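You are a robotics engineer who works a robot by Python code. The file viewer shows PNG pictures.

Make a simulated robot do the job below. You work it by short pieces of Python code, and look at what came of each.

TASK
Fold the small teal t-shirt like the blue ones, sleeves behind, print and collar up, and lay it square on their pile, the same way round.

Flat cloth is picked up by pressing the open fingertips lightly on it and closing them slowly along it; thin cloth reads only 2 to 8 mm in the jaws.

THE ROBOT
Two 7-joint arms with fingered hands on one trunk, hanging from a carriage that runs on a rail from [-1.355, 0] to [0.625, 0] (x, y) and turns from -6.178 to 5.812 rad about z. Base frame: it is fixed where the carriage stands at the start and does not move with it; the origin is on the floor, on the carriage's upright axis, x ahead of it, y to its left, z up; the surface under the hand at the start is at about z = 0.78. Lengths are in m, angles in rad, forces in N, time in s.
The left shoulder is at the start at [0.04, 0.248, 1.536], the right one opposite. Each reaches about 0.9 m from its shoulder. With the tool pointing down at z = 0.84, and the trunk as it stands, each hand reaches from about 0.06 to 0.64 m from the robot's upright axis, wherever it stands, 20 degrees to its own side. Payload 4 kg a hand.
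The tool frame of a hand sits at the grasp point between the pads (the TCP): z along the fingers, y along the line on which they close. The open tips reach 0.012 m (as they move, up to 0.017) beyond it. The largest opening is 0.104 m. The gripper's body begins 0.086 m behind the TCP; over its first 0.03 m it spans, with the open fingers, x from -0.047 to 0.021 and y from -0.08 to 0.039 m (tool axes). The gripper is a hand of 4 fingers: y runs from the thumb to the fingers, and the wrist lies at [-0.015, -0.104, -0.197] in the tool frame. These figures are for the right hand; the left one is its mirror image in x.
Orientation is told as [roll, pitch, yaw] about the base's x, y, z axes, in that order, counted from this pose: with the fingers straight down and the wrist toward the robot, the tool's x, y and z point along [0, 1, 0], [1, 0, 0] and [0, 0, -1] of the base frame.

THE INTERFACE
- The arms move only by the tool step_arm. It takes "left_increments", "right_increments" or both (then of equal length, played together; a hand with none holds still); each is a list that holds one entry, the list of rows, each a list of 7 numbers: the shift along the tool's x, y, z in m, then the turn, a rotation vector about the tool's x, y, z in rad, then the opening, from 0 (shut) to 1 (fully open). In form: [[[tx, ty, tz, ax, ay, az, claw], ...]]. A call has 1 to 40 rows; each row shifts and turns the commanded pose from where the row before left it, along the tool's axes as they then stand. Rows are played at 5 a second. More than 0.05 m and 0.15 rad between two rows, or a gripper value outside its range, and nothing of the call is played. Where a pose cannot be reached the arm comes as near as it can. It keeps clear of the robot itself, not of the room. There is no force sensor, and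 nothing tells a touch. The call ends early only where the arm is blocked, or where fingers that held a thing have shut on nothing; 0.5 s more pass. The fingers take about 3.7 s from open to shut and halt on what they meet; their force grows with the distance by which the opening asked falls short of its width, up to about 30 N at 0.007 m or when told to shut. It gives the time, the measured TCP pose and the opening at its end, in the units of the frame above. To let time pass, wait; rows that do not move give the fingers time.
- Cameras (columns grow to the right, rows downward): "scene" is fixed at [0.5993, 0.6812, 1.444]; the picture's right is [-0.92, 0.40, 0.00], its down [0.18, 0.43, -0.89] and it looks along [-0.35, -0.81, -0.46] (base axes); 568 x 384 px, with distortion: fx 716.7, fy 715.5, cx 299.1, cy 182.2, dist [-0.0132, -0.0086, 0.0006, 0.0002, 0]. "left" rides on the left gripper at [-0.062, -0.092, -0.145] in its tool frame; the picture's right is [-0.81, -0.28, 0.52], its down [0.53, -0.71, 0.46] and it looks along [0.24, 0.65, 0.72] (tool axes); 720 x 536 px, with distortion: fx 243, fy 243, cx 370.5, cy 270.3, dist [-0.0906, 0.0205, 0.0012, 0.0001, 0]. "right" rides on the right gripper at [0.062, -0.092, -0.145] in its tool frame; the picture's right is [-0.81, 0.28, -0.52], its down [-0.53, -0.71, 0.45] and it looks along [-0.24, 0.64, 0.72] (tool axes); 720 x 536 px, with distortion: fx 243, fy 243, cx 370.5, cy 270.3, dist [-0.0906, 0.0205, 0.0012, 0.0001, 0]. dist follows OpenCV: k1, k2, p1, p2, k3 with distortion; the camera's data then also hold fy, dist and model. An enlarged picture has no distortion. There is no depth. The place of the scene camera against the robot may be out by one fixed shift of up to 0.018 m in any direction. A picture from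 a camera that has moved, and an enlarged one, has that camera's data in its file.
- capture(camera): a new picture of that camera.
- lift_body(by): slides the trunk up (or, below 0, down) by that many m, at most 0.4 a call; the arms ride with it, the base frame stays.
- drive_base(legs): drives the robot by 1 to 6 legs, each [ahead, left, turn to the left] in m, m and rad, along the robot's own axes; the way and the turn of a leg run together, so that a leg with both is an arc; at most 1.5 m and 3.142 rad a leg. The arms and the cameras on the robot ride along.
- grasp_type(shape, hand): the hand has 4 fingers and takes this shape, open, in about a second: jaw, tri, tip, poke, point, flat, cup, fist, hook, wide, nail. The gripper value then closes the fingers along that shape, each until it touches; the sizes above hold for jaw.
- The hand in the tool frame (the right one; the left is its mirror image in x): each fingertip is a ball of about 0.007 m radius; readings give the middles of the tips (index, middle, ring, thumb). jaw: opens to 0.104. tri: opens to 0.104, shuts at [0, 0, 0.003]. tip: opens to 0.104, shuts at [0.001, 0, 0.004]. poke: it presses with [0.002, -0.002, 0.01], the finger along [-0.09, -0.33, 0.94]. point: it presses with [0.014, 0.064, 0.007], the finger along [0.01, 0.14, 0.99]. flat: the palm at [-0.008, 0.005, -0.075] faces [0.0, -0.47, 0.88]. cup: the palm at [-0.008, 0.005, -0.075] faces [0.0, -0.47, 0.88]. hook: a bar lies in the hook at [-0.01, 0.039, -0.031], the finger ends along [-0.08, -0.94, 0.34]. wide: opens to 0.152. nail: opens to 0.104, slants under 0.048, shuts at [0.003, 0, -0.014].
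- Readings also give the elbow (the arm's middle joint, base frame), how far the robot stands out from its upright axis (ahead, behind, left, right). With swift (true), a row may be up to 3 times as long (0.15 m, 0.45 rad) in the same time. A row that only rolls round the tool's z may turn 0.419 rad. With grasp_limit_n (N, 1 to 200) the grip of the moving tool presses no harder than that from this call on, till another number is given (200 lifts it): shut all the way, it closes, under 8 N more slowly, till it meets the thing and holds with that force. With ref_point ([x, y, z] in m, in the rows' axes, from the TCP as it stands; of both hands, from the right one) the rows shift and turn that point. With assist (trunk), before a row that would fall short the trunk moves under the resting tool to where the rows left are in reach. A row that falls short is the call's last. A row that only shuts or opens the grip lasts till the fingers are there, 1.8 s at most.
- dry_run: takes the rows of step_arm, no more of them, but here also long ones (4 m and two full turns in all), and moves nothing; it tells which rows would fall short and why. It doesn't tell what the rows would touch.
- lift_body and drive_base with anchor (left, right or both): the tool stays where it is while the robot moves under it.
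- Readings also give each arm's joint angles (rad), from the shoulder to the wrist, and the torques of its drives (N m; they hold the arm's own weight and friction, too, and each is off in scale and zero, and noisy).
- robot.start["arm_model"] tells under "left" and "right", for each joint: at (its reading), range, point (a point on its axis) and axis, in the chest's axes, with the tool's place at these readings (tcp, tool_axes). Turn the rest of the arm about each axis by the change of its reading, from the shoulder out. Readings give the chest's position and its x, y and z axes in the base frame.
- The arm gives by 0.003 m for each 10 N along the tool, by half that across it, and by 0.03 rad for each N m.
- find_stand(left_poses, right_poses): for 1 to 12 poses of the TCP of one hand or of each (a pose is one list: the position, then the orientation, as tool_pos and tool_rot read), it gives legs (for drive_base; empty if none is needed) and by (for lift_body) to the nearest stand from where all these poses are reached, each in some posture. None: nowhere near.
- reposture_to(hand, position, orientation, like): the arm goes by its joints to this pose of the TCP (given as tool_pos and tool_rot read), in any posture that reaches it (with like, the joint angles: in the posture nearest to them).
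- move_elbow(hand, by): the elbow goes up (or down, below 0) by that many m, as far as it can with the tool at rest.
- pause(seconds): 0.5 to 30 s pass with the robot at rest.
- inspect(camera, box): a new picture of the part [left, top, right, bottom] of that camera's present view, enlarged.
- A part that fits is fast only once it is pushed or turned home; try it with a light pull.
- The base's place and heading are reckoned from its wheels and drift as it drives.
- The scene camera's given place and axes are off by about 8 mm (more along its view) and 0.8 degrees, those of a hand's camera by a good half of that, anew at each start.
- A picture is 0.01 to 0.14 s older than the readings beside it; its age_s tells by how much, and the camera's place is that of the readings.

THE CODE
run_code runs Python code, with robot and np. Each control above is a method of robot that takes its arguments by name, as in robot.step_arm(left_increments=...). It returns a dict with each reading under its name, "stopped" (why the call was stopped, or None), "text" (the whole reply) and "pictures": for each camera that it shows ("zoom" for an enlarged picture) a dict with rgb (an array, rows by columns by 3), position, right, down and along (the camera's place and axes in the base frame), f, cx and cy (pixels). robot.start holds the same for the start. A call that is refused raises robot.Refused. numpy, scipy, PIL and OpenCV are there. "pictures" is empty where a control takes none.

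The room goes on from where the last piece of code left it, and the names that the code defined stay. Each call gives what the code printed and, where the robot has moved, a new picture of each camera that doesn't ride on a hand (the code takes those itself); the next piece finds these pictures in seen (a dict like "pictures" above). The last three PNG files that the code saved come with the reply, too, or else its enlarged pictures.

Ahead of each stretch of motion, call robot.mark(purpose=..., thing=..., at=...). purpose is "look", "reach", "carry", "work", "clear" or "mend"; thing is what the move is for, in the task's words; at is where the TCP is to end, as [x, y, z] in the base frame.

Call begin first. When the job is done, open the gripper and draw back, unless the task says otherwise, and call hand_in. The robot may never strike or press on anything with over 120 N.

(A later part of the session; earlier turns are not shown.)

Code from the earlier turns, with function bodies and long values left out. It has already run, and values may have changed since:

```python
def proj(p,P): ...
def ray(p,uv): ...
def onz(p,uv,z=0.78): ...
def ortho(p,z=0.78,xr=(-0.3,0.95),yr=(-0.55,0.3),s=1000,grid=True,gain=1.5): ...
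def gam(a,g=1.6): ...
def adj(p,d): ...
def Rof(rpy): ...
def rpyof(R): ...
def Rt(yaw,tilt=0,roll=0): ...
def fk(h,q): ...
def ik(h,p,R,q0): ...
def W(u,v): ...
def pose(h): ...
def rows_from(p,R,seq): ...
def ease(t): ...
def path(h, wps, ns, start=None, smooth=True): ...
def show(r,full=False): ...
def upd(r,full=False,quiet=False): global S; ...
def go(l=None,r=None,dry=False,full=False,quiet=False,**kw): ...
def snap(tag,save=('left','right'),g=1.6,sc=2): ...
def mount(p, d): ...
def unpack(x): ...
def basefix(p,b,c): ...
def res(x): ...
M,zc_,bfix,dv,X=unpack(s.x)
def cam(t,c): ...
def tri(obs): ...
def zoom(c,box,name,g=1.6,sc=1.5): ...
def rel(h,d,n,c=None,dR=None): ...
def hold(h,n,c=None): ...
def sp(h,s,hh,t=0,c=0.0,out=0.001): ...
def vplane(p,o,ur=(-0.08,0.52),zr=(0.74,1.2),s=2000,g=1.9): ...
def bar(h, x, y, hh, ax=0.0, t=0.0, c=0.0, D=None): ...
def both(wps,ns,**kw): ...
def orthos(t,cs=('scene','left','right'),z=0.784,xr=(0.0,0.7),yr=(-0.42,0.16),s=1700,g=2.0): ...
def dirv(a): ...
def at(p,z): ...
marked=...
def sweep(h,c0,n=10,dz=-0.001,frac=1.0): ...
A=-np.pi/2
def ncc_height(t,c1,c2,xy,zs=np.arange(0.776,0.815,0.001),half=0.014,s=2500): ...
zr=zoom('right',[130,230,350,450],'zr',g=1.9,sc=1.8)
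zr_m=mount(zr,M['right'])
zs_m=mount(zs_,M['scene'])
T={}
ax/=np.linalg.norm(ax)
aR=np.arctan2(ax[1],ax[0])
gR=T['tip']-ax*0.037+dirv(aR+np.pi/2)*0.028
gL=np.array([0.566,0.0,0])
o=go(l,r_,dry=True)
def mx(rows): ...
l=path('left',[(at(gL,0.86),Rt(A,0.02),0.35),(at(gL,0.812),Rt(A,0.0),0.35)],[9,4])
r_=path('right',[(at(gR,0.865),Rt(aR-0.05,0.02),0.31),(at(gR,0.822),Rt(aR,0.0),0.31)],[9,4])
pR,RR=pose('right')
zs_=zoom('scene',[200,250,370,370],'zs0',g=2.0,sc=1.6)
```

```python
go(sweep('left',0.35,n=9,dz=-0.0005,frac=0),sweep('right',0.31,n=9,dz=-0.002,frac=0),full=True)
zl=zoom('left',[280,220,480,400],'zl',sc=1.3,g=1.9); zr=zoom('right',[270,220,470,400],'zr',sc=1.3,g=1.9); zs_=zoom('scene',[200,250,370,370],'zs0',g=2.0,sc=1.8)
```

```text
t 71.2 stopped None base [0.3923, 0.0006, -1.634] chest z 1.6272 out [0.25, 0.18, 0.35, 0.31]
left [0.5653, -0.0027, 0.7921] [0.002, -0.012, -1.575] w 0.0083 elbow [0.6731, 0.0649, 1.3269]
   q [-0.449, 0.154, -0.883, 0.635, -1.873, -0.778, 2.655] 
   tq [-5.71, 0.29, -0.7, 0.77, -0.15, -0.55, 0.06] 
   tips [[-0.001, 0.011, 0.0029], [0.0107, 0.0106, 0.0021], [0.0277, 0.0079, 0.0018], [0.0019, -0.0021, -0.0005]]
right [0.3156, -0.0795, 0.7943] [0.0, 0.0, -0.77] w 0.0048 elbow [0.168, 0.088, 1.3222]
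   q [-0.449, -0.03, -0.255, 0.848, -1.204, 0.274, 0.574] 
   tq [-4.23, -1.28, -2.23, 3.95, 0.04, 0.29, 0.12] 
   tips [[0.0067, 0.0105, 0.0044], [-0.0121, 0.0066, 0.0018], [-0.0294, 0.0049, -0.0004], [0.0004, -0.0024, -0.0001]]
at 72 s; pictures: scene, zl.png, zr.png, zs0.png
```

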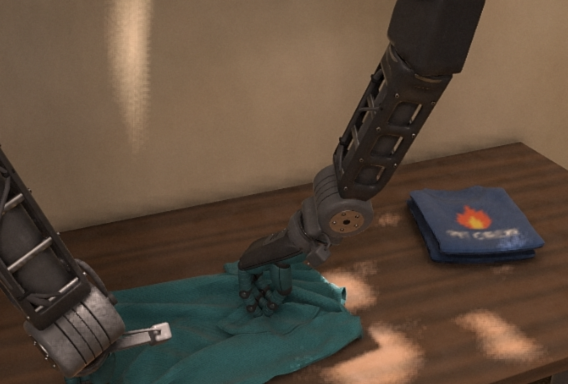

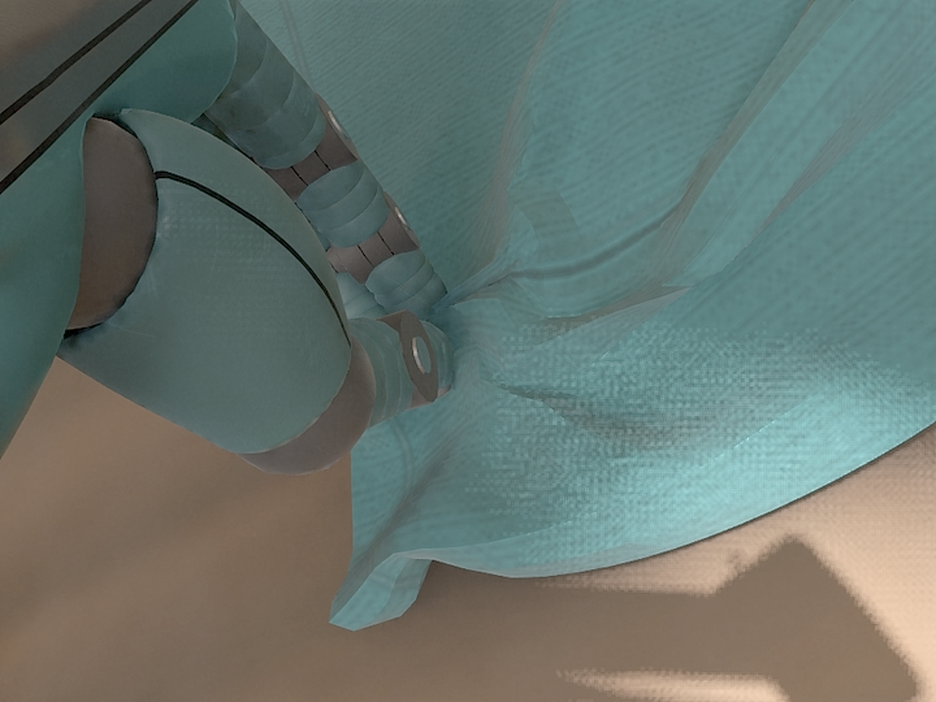

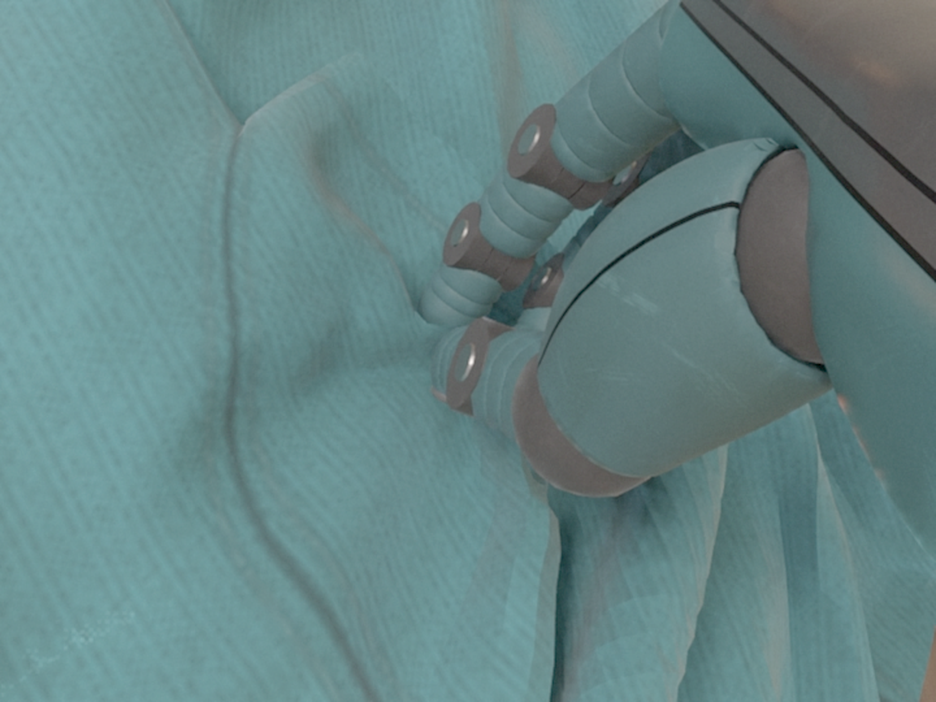

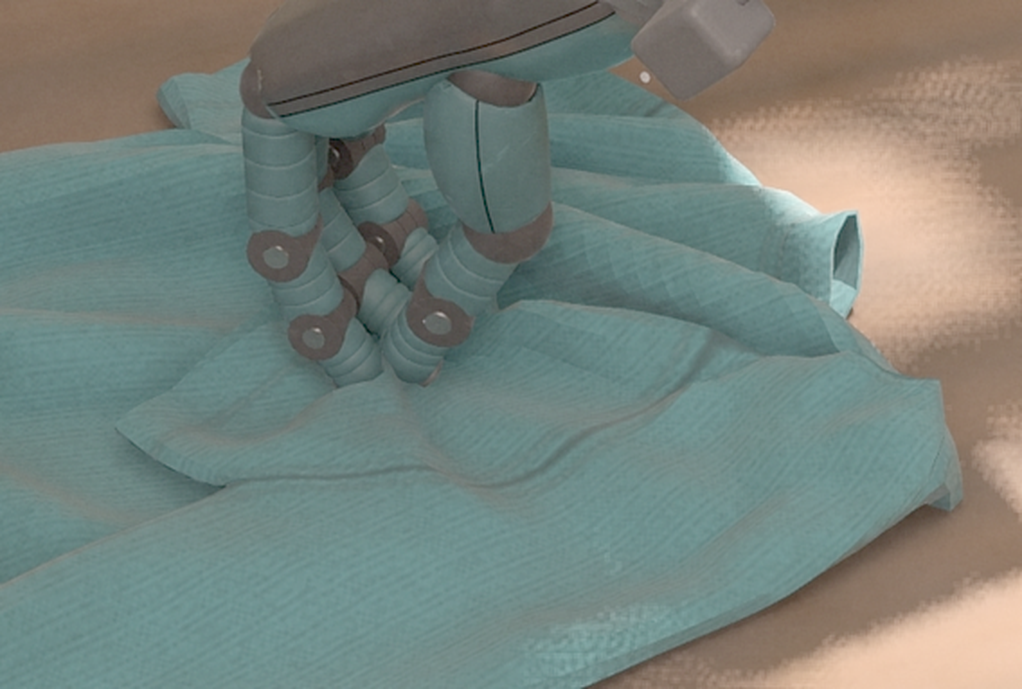

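```python
pL,RL=pose('left'); pR,RR=pose('right')
go(path('left',[(pL+[0,0,0.045],RL,0)],[5]),path('right',[(pR+[-0.003,0.003,0.05],Rt(aR-0.08),0)],[5]),full=True)
zl=zoom('left',[280,200,560,440],'zl',sc=1.3,g=1.9); zr=zoom('right',[220,200,500,440],'zr',sc=1.3,g=1.9); zs_=zoom('scene',[170,220,400,384],'zs0',g=2.0,sc=2)
```

```text
t 73.1 stopped None base [0.3924, 0.0006, -1.634] chest z 1.6272 out [0.25, 0.21, 0.4, 0.37]
left [0.5661, -0.0028, 0.8369] [0.004, -0.01, -1.575] w 0.0065 elbow [0.7191, 0.109, 1.358]
   q [-0.632, 0.283, -0.784, 1.037, -1.752, -0.719, 2.391] 
   tq [-6.18, -0.25, -1.66, 1.81, -0.51, -0.75, 0.11] 
   tips [[-0.001, 0.011, 0.0029], [0.012, 0.0099, 0.0026], [0.028, 0.0069, 0.0011], [0.0019, -0.0021, -0.0005]]
right [0.3128, -0.0764, 0.8436] [0.002, 0.0, -0.853] w 0.0013 elbow [0.1071, 0.129, 1.3409]
   q [-0.565, 0.19, -0.553, 1.199, -1.204, 0.014, 0.944] 
   tq [-5.6, -0.77, -2.4, 5.12, -0.05, 0.55, 0.07] 
   tips [[0.0055, 0.009, 0.0038], [-0.0102, 0.0057, 0.003], [-0.0282, 0.0018, 0.0003], [0.0004, -0.0024, -0.0001]]
at 73 s; pictures: scene, zl.png, zr.png, zs0.png
```

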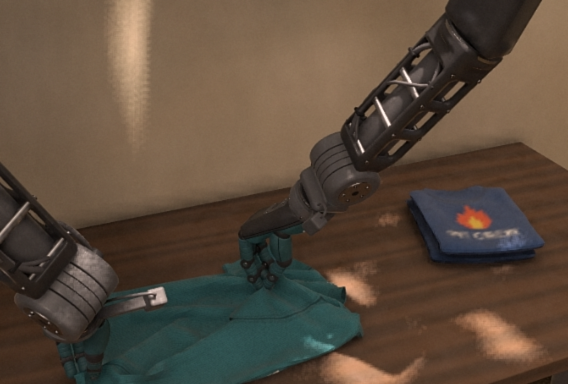

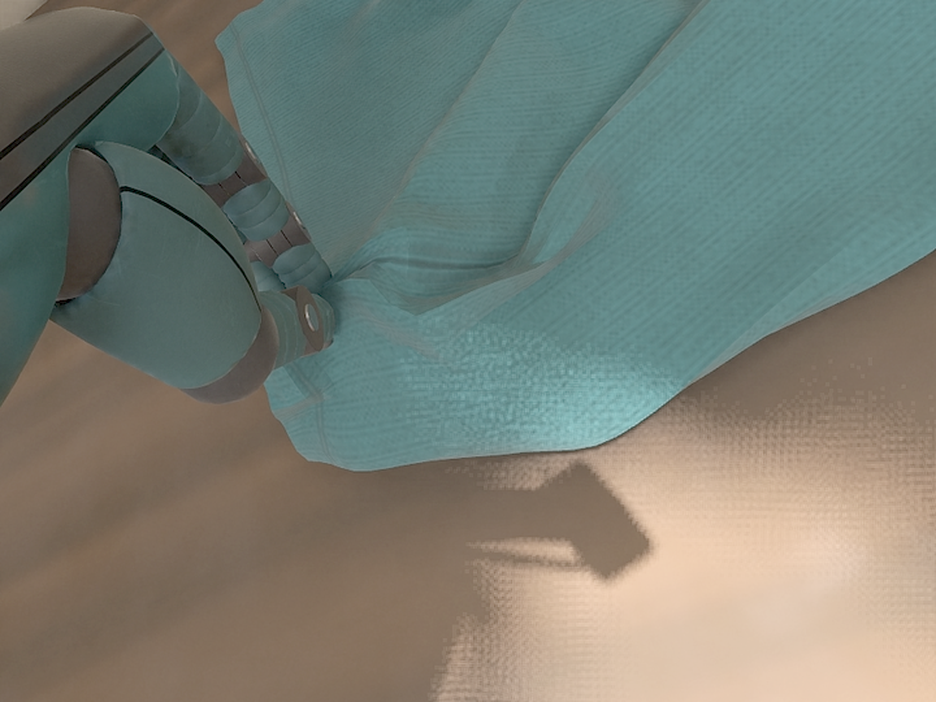

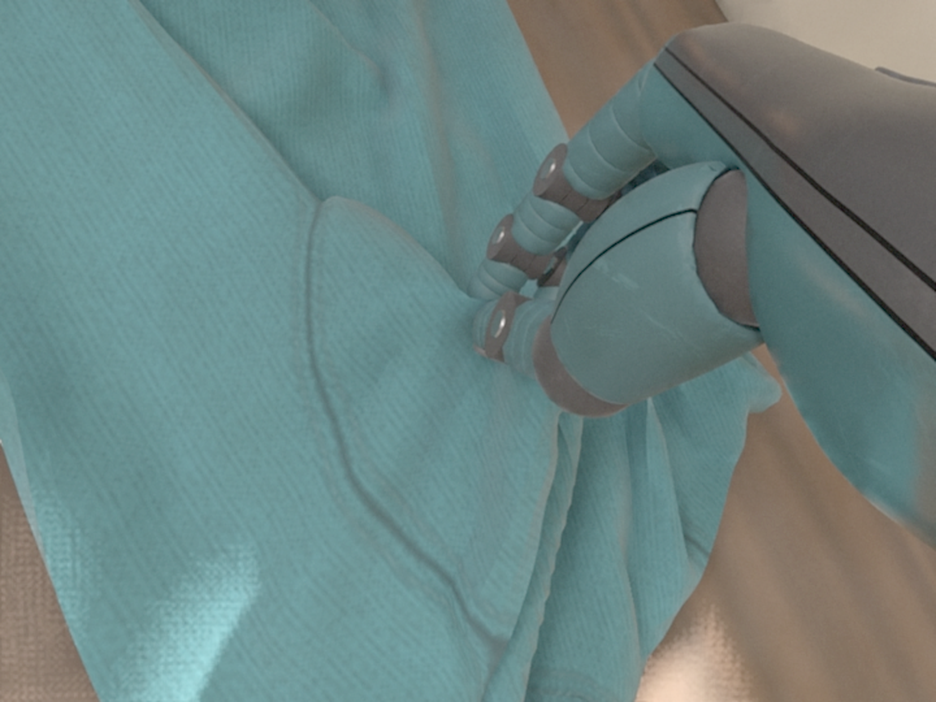

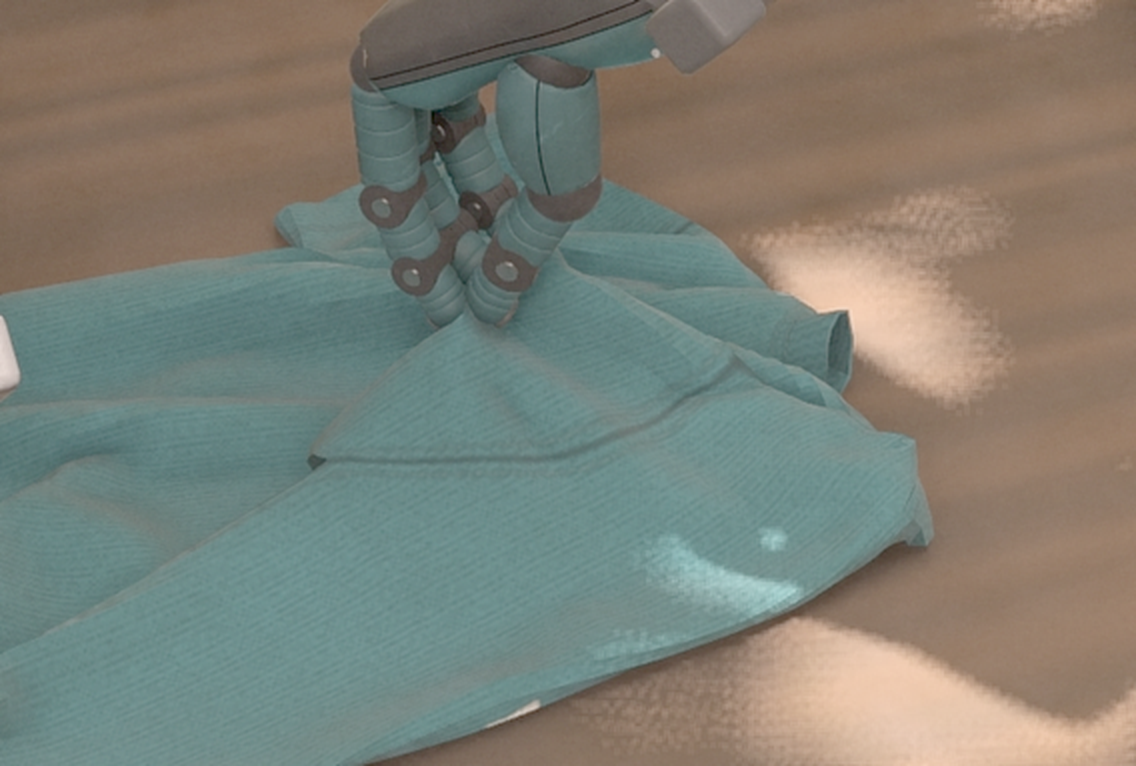

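```python
l=path('left',[(np.array([0.574,-0.11,0.97]),Rt(A),0)],[11]); r_=path('right',[(np.array([0.275,-0.135,0.99]),Rt(A+0.05),0)],[11]); print(mx(l),mx(r_))
go(l,r_,full=True); P=snap('n',g=1.9,sc=1.6); zs_=zoom('scene',[20,130,400,384],'zs0',g=2.0,sc=2.2)
```

```text
(np.float64(0.023), np.float64(0.002)) (np.float64(0.022), np.float64(0.091))
t 76.1 stopped None base [0.3923, 0.0006, -1.634] chest z 1.6268 out [0.25, 0.27, 0.44, 0.39]
left [0.5732, -0.1092, 0.9699] [0.002, -0.005, -1.569] w 0.0065 elbow [0.7722, 0.158, 1.42]
   q [-0.911, 0.422, -0.497, 1.812, -1.141, -0.59, 1.555] 
   tq [-5.67, 0.98, -0.81, 3.99, -0.6, 0.08, 0.11] 
   tips [[-0.001, 0.011, 0.0029], [0.012, 0.0099, 0.0026], [0.028, 0.0069, 0.0011], [0.0019, -0.0021, -0.0005]]
right [0.275, -0.135, 0.9911] [-0.004, -0.007, -1.518] w 0.0011 elbow [0.087, 0.1989, 1.3959]
   q [-0.845, 0.265, -0.515, 1.862, -0.922, -0.546, 1.045] 
   tq [-6.83, -0.27, -2.63, 7.59, -0.39, 0.47, 0.16] 
   tips [[0.0056, 0.0106, 0.0036], [-0.0102, 0.0057, 0.003], [-0.0282, 0.0018, 0.0003], [0.0013, -0.0009, 0.0008]]
at 77 s; pictures: scene, n_left.png, n_right.png, zs0.png
```

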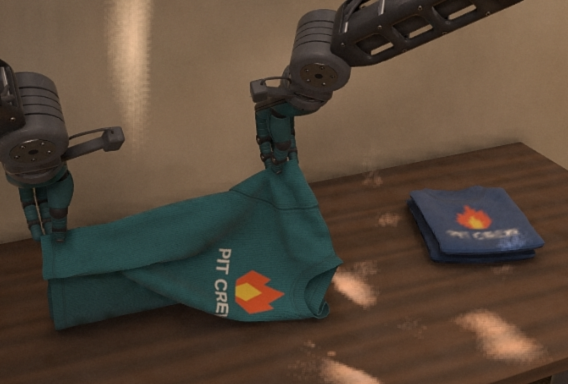

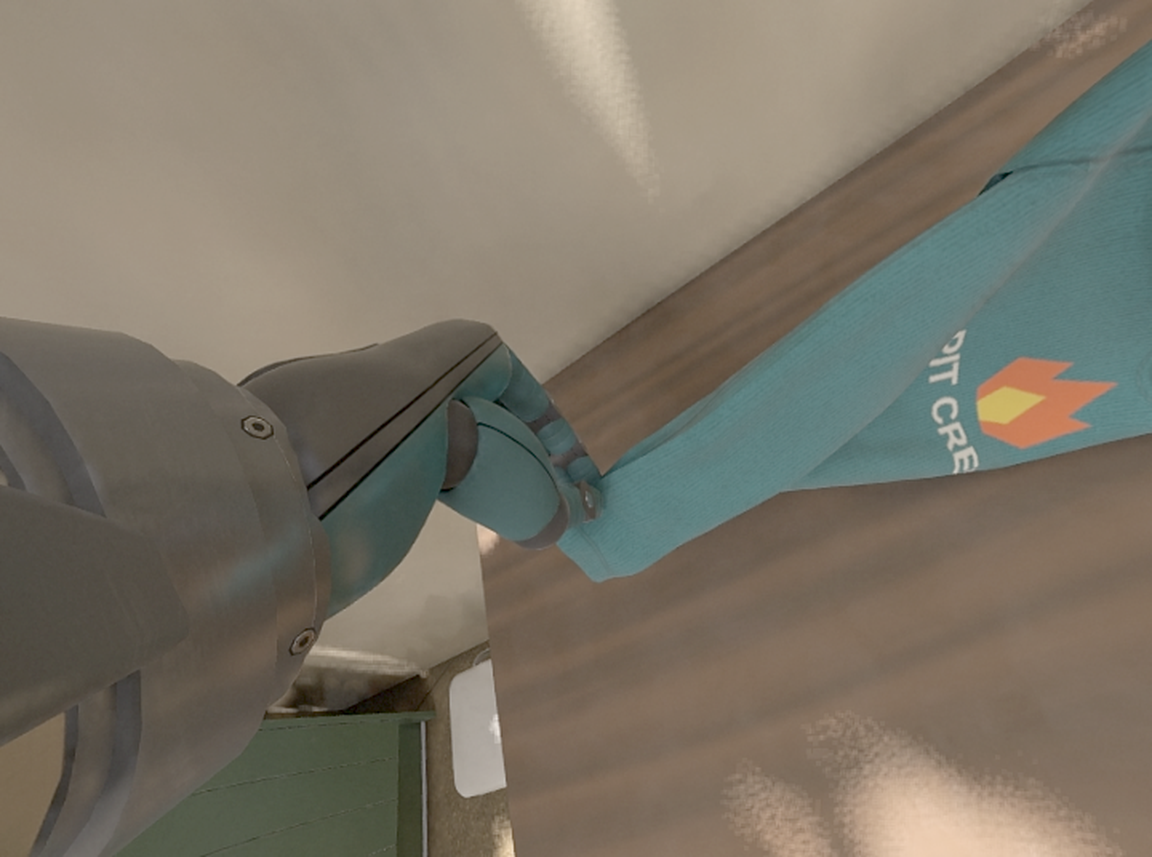

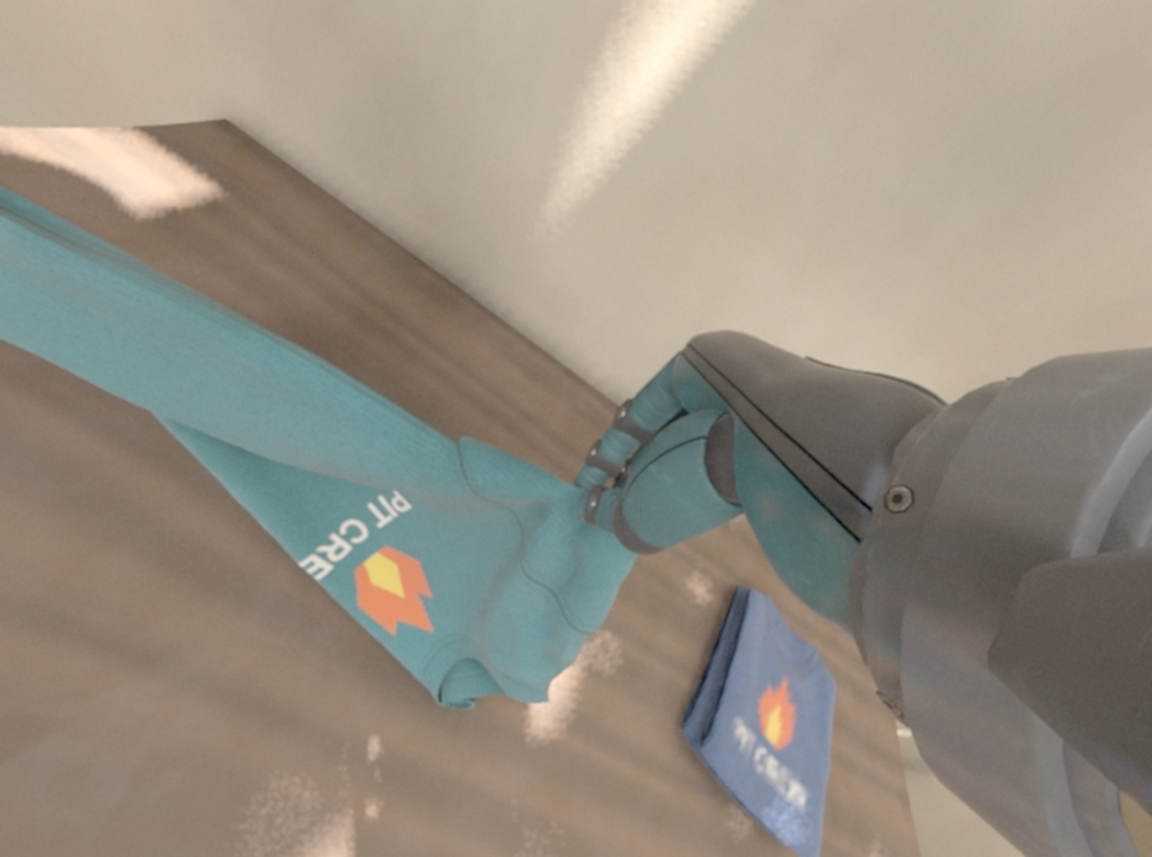

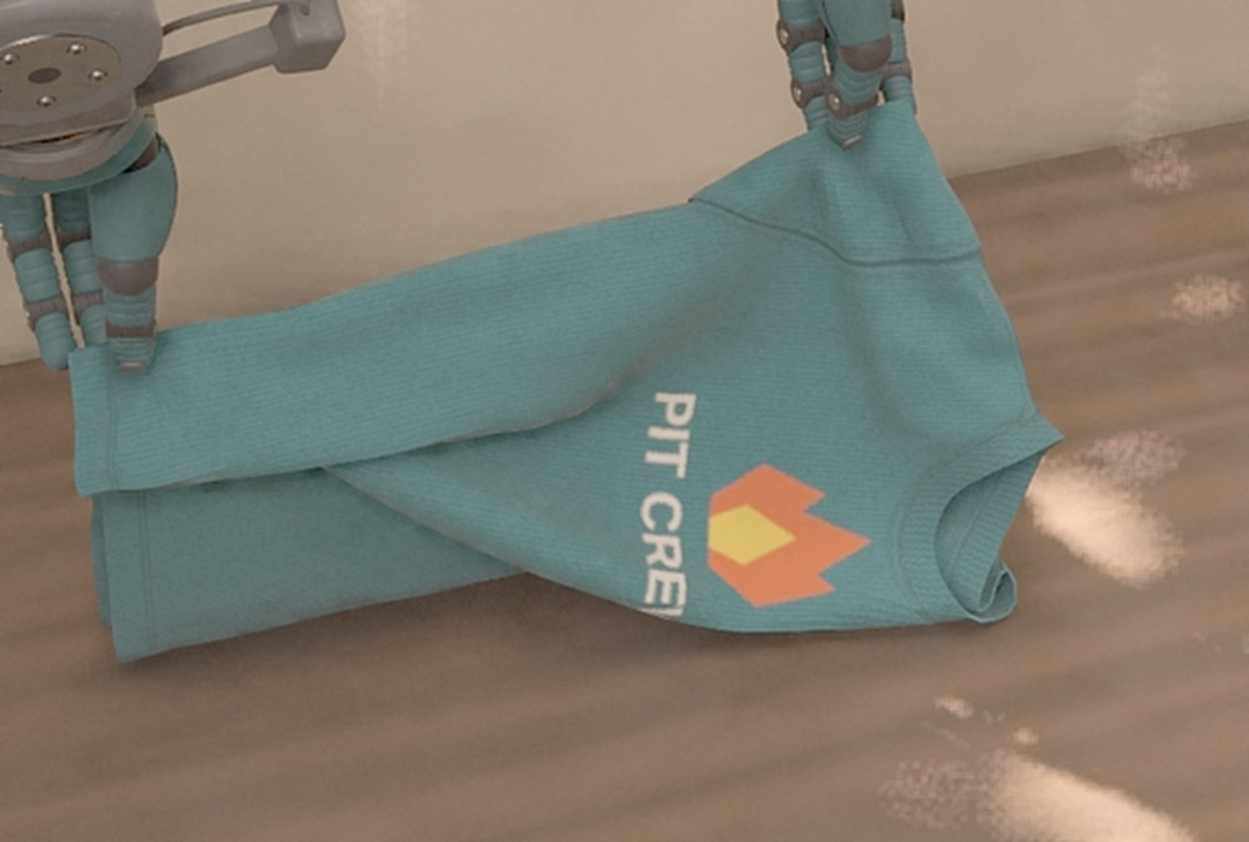

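```python
robot.mark(purpose='mend',thing='teal t-shirt: set the hem down and take its side seam alone',at=[0.574,-0.01,0.81])
l=path('left',[(np.array([0.574,-0.025,0.865]),Rt(A),0),(np.array([0.574,-0.015,0.808]),Rt(A),0)],[7,5])
r_=path('right',[(np.array([0.285,-0.085,0.945]),Rt(A+0.05),0),(np.array([0.29,-0.075,0.915]),Rt(A+0.05),0)],[7,5]); print(mx(l),mx(r_))
go(l,r_,full=True)
zl=zoom('left',[260,170,620,470],'zl',sc=1.6,g=1.9); zs_=zoom('scene',[0,200,400,384],'zs0',g=2.0,sc=2.2); zr=zoom('right',[0,60,360,360],'zr',sc=1.6,g=1.9)
```

```text
(np.float64(0.026), np.float64(0.001)) (np.float64(0.013), np.float64(0.002))
t 79.5 stopped None base [0.3923, 0.0006, -1.634] chest z 1.6271 out [0.25, 0.25, 0.38, 0.38]
left [0.5738, -0.0155, 0.8085] [-0.002, 0.002, -1.569] w 0.0065 elbow [0.7011, 0.0862, 1.3408]
   q [-0.541, 0.23, -0.778, 0.866, -1.829, -0.689, 2.512] 
   tq [-6.33, 0.06, -0.66, 1.56, -0.18, -0.59, 0.05] 
   tips [[-0.001, 0.011, 0.0029], [0.012, 0.0099, 0.0026], [0.028, 0.0069, 0.0011], [0.0019, -0.0021, -0.0005]]
right [0.2903, -0.0744, 0.9146] [-0.002, 0.002, -1.524] w 0.0011 elbow [0.1011, 0.1839, 1.38]
   q [-0.771, 0.223, -0.593, 1.518, -1.377, -0.499, 1.571] 
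   tq [-7.85, -0.25, -2.93, 6.41, -0.24, 0.04, 0.07] 
   tips [[0.0056, 0.0106, 0.0036], [-0.0102, 0.0057, 0.003], [-0.0282, 0.0018, 0.0003], [0.0013, -0.0009, 0.0008]]
at 80 s; pictures: scene, zl.png, zs0.png, zr.png
```

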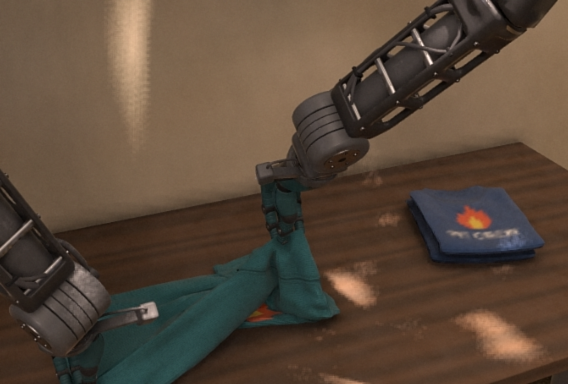

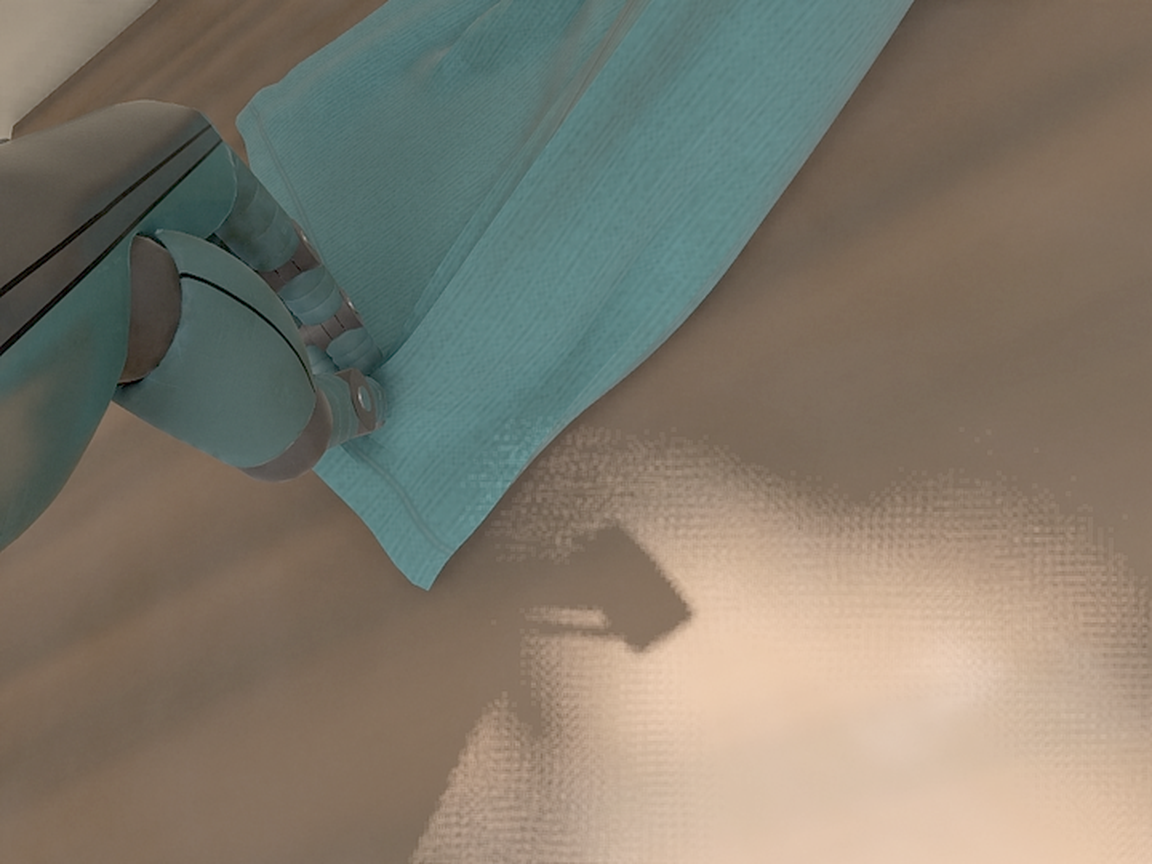

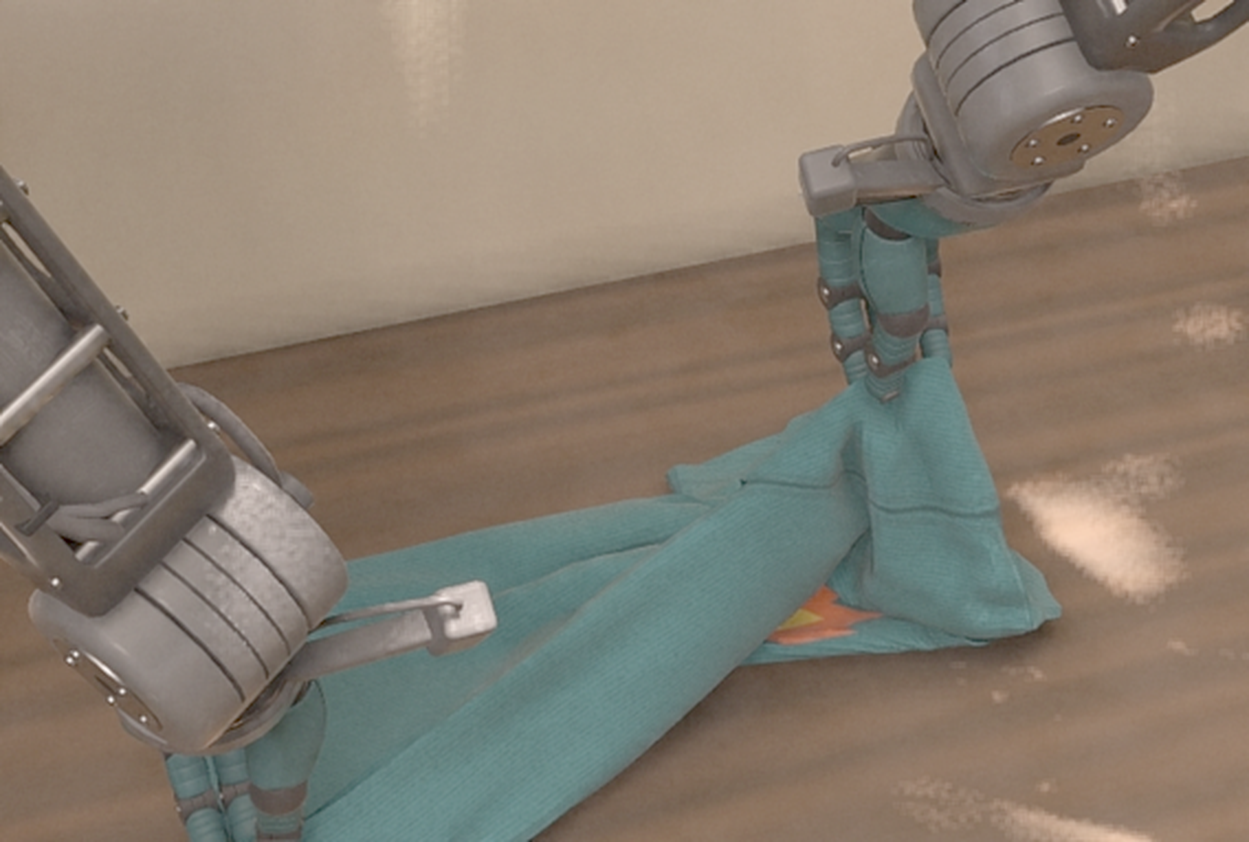

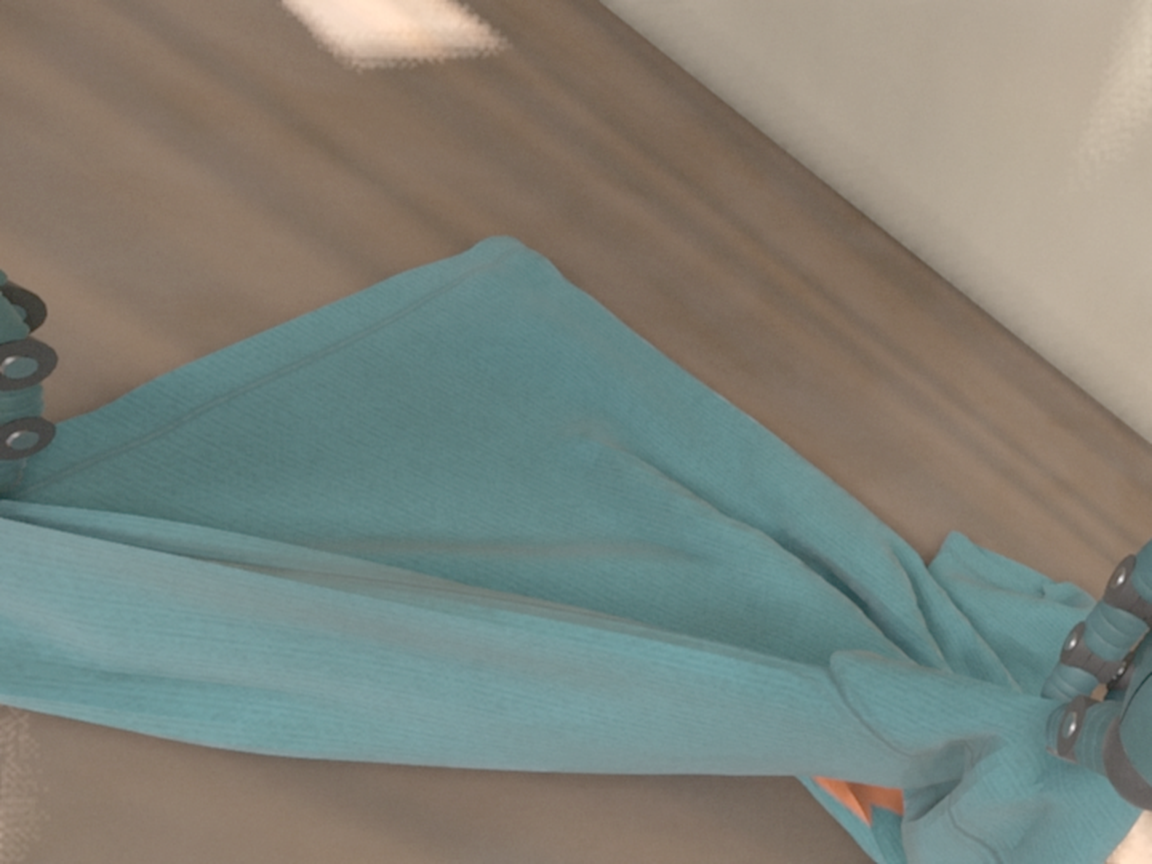

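```python
pL,RL=pose('left')
go(path('left',[(pL+[0,0,0.002],RL,0.3),(pL+[-0.004,0,0.035],RL,0.36)],[5,4]),None,full=True)
P=snap('o',save=())
zl=zoom('left',[260,170,620,470],'zl',sc=1.6,g=1.9); zr=zoom('right',[0,100,300,360],'zr',sc=1.6,g=1.9); marked('o','left',(0.4,0.65),(-0.1,0.1),z=0.786)
```

```text
t 82.9 stopped None base [0.3923, 0.0006, -1.634] chest z 1.6271 out [0.25, 0.25, 0.4, 0.38]
left [0.5701, -0.0153, 0.8438] [-0.002, 0.005, -1.569] w 0.0364 elbow [0.7241, 0.117, 1.365]
   q [-0.672, 0.291, -0.705, 1.121, -1.737, -0.653, 2.323] 
   tq [-6.7, 1.18, -1.39, 2.11, -0.44, -0.59, 0.08] 
   tips [[-0.0061, 0.0254, 0.0036], [0.0112, 0.0257, 0.0038], [0.0272, 0.0259, 0.0006], [0.0013, -0.0261, 0.0038]]
right [0.2901, -0.0743, 0.9147] [-0.002, 0.002, -1.524] w 0.0011 elbow [0.1011, 0.1839, 1.38]
   q [-0.771, 0.223, -0.593, 1.518, -1.375, -0.499, 1.569] 
   tq [-7.63, -0.41, -3.3, 6.08, -0.35, 0.04, 0.13] 
   tips [[0.0056, 0.0106, 0.0036], [-0.0102, 0.0057, 0.003], [-0.0282, 0.0018, 0.0003], [0.0013, -0.0009, 0.0008]]
at 83 s; pictures: scene, zl.png, zr.png, m_o_left.png
```

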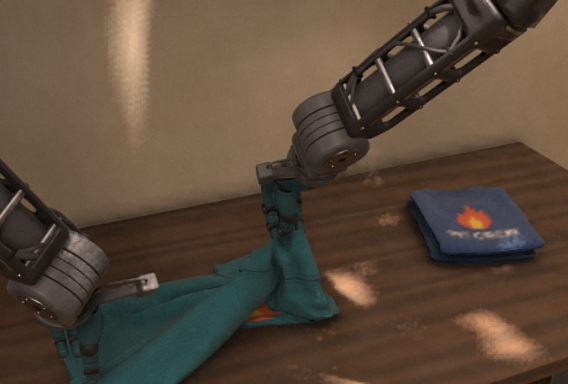

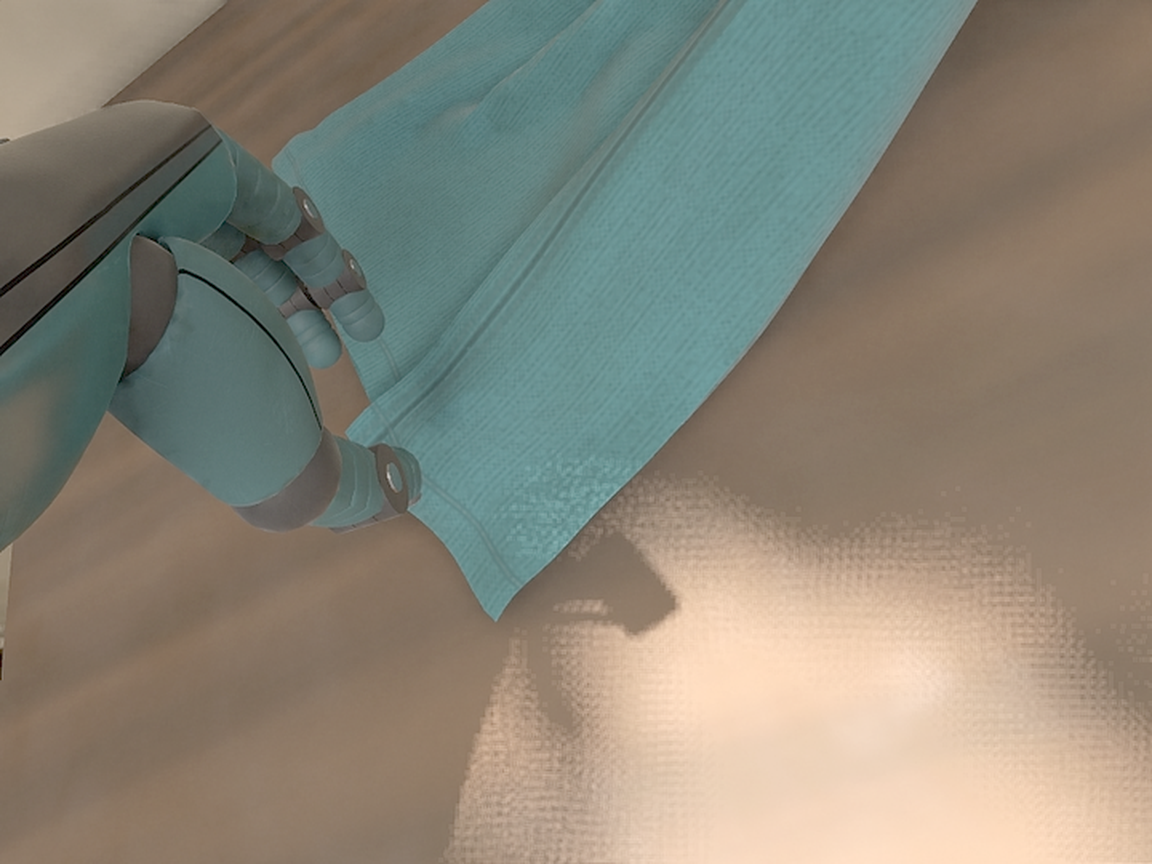

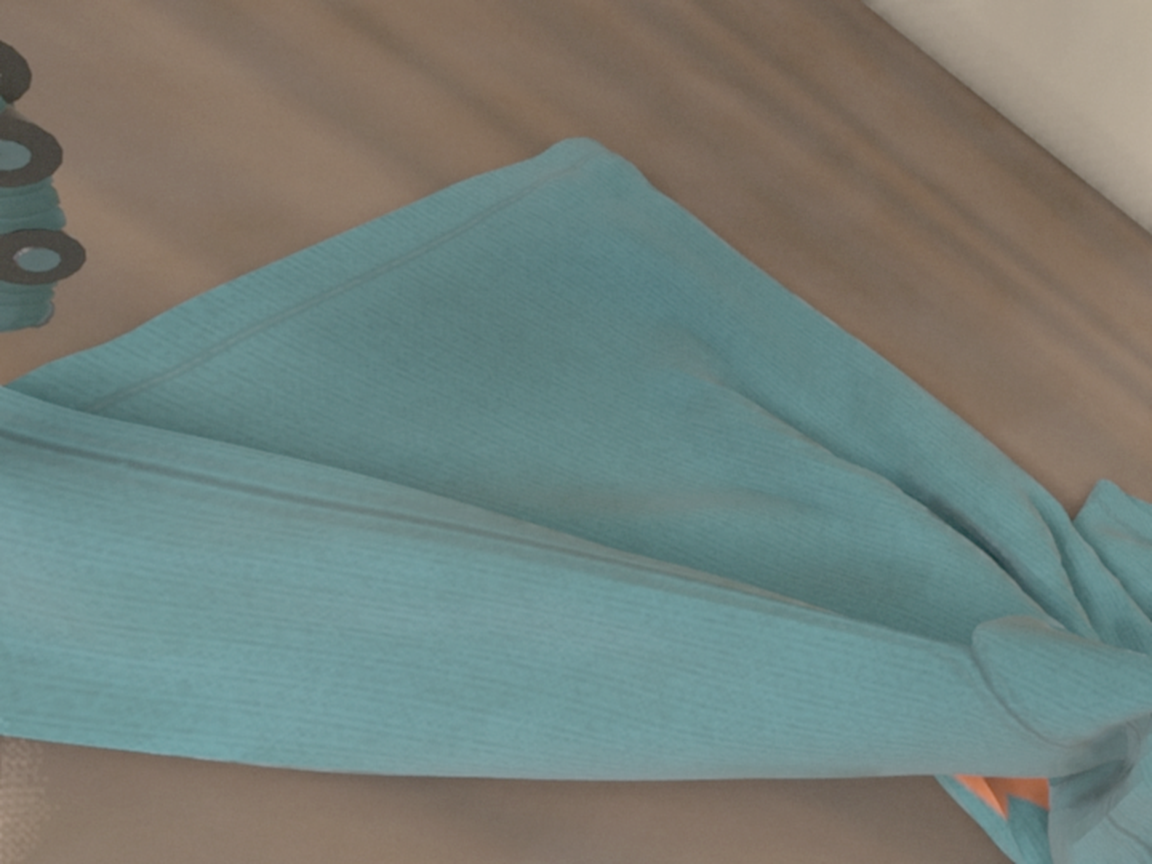

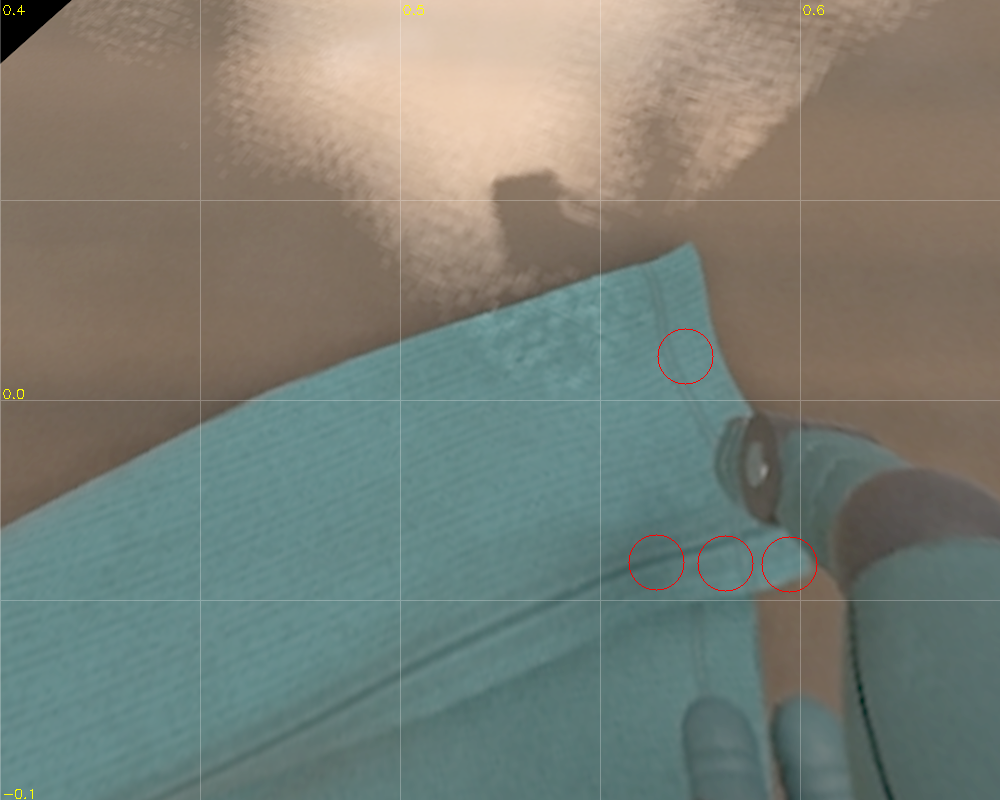

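```python
zs_=zoom('scene',[50,290,250,384],'zs0',g=2.2,sc=2.4)
zl2=zoom('left',[330,240,500,380],'zl2',sc=1.8,g=2.1)
zl_m=mount(zl,M['left']); zr_m=mount(zr,M['right'])
seamL=np.array([(385,430),(465,350),(540,250),(620,140),(690,45)])/1.6
seamR=np.array([(0,432),(200,476),(400,517),(600,558),(760,597)])/1.6
cf=np.polyfit(seamR[:,0],seamR[:,1],2)
for uv in seamL:
    zs=np.arange(0.785,0.87,0.01); Pw=np.array([onz(zl_m,[uv],z)[0] for z in zs]); q=proj(zr_m,Pw)
    print(uv.round(0),(q[:,1]-np.polyval(cf,q[:,0])).round(1),Pw[2].round(3))
```

```text
[241. 269.] [-27.3 -24.1 -20.5 -16.5 -12.   -6.8  -1.    5.7  13.5] [ 0.578 -0.023  0.805]
[291. 219.] [-15.4 -12.2  -8.7  -4.7  -0.3   4.8  10.5  17.2  25. ] [ 0.541 -0.035  0.805]
[338. 156.] [-20.4 -17.4 -14.1 -10.4  -6.3  -1.6   3.8  10.1  17.3] [ 0.503 -0.054  0.805]
[388.  88.] [-27.1 -24.4 -21.4 -18.  -14.2  -9.9  -4.9   0.9   7.6] [ 0.459 -0.076  0.805]
[431.  28.] [-32.  -29.5 -26.7 -23.5 -20.  -15.9 -11.3  -6.    0.3] [ 0.421 -0.095  0.805]
at 83 s; pictures: zs0.png, zl2.png
```

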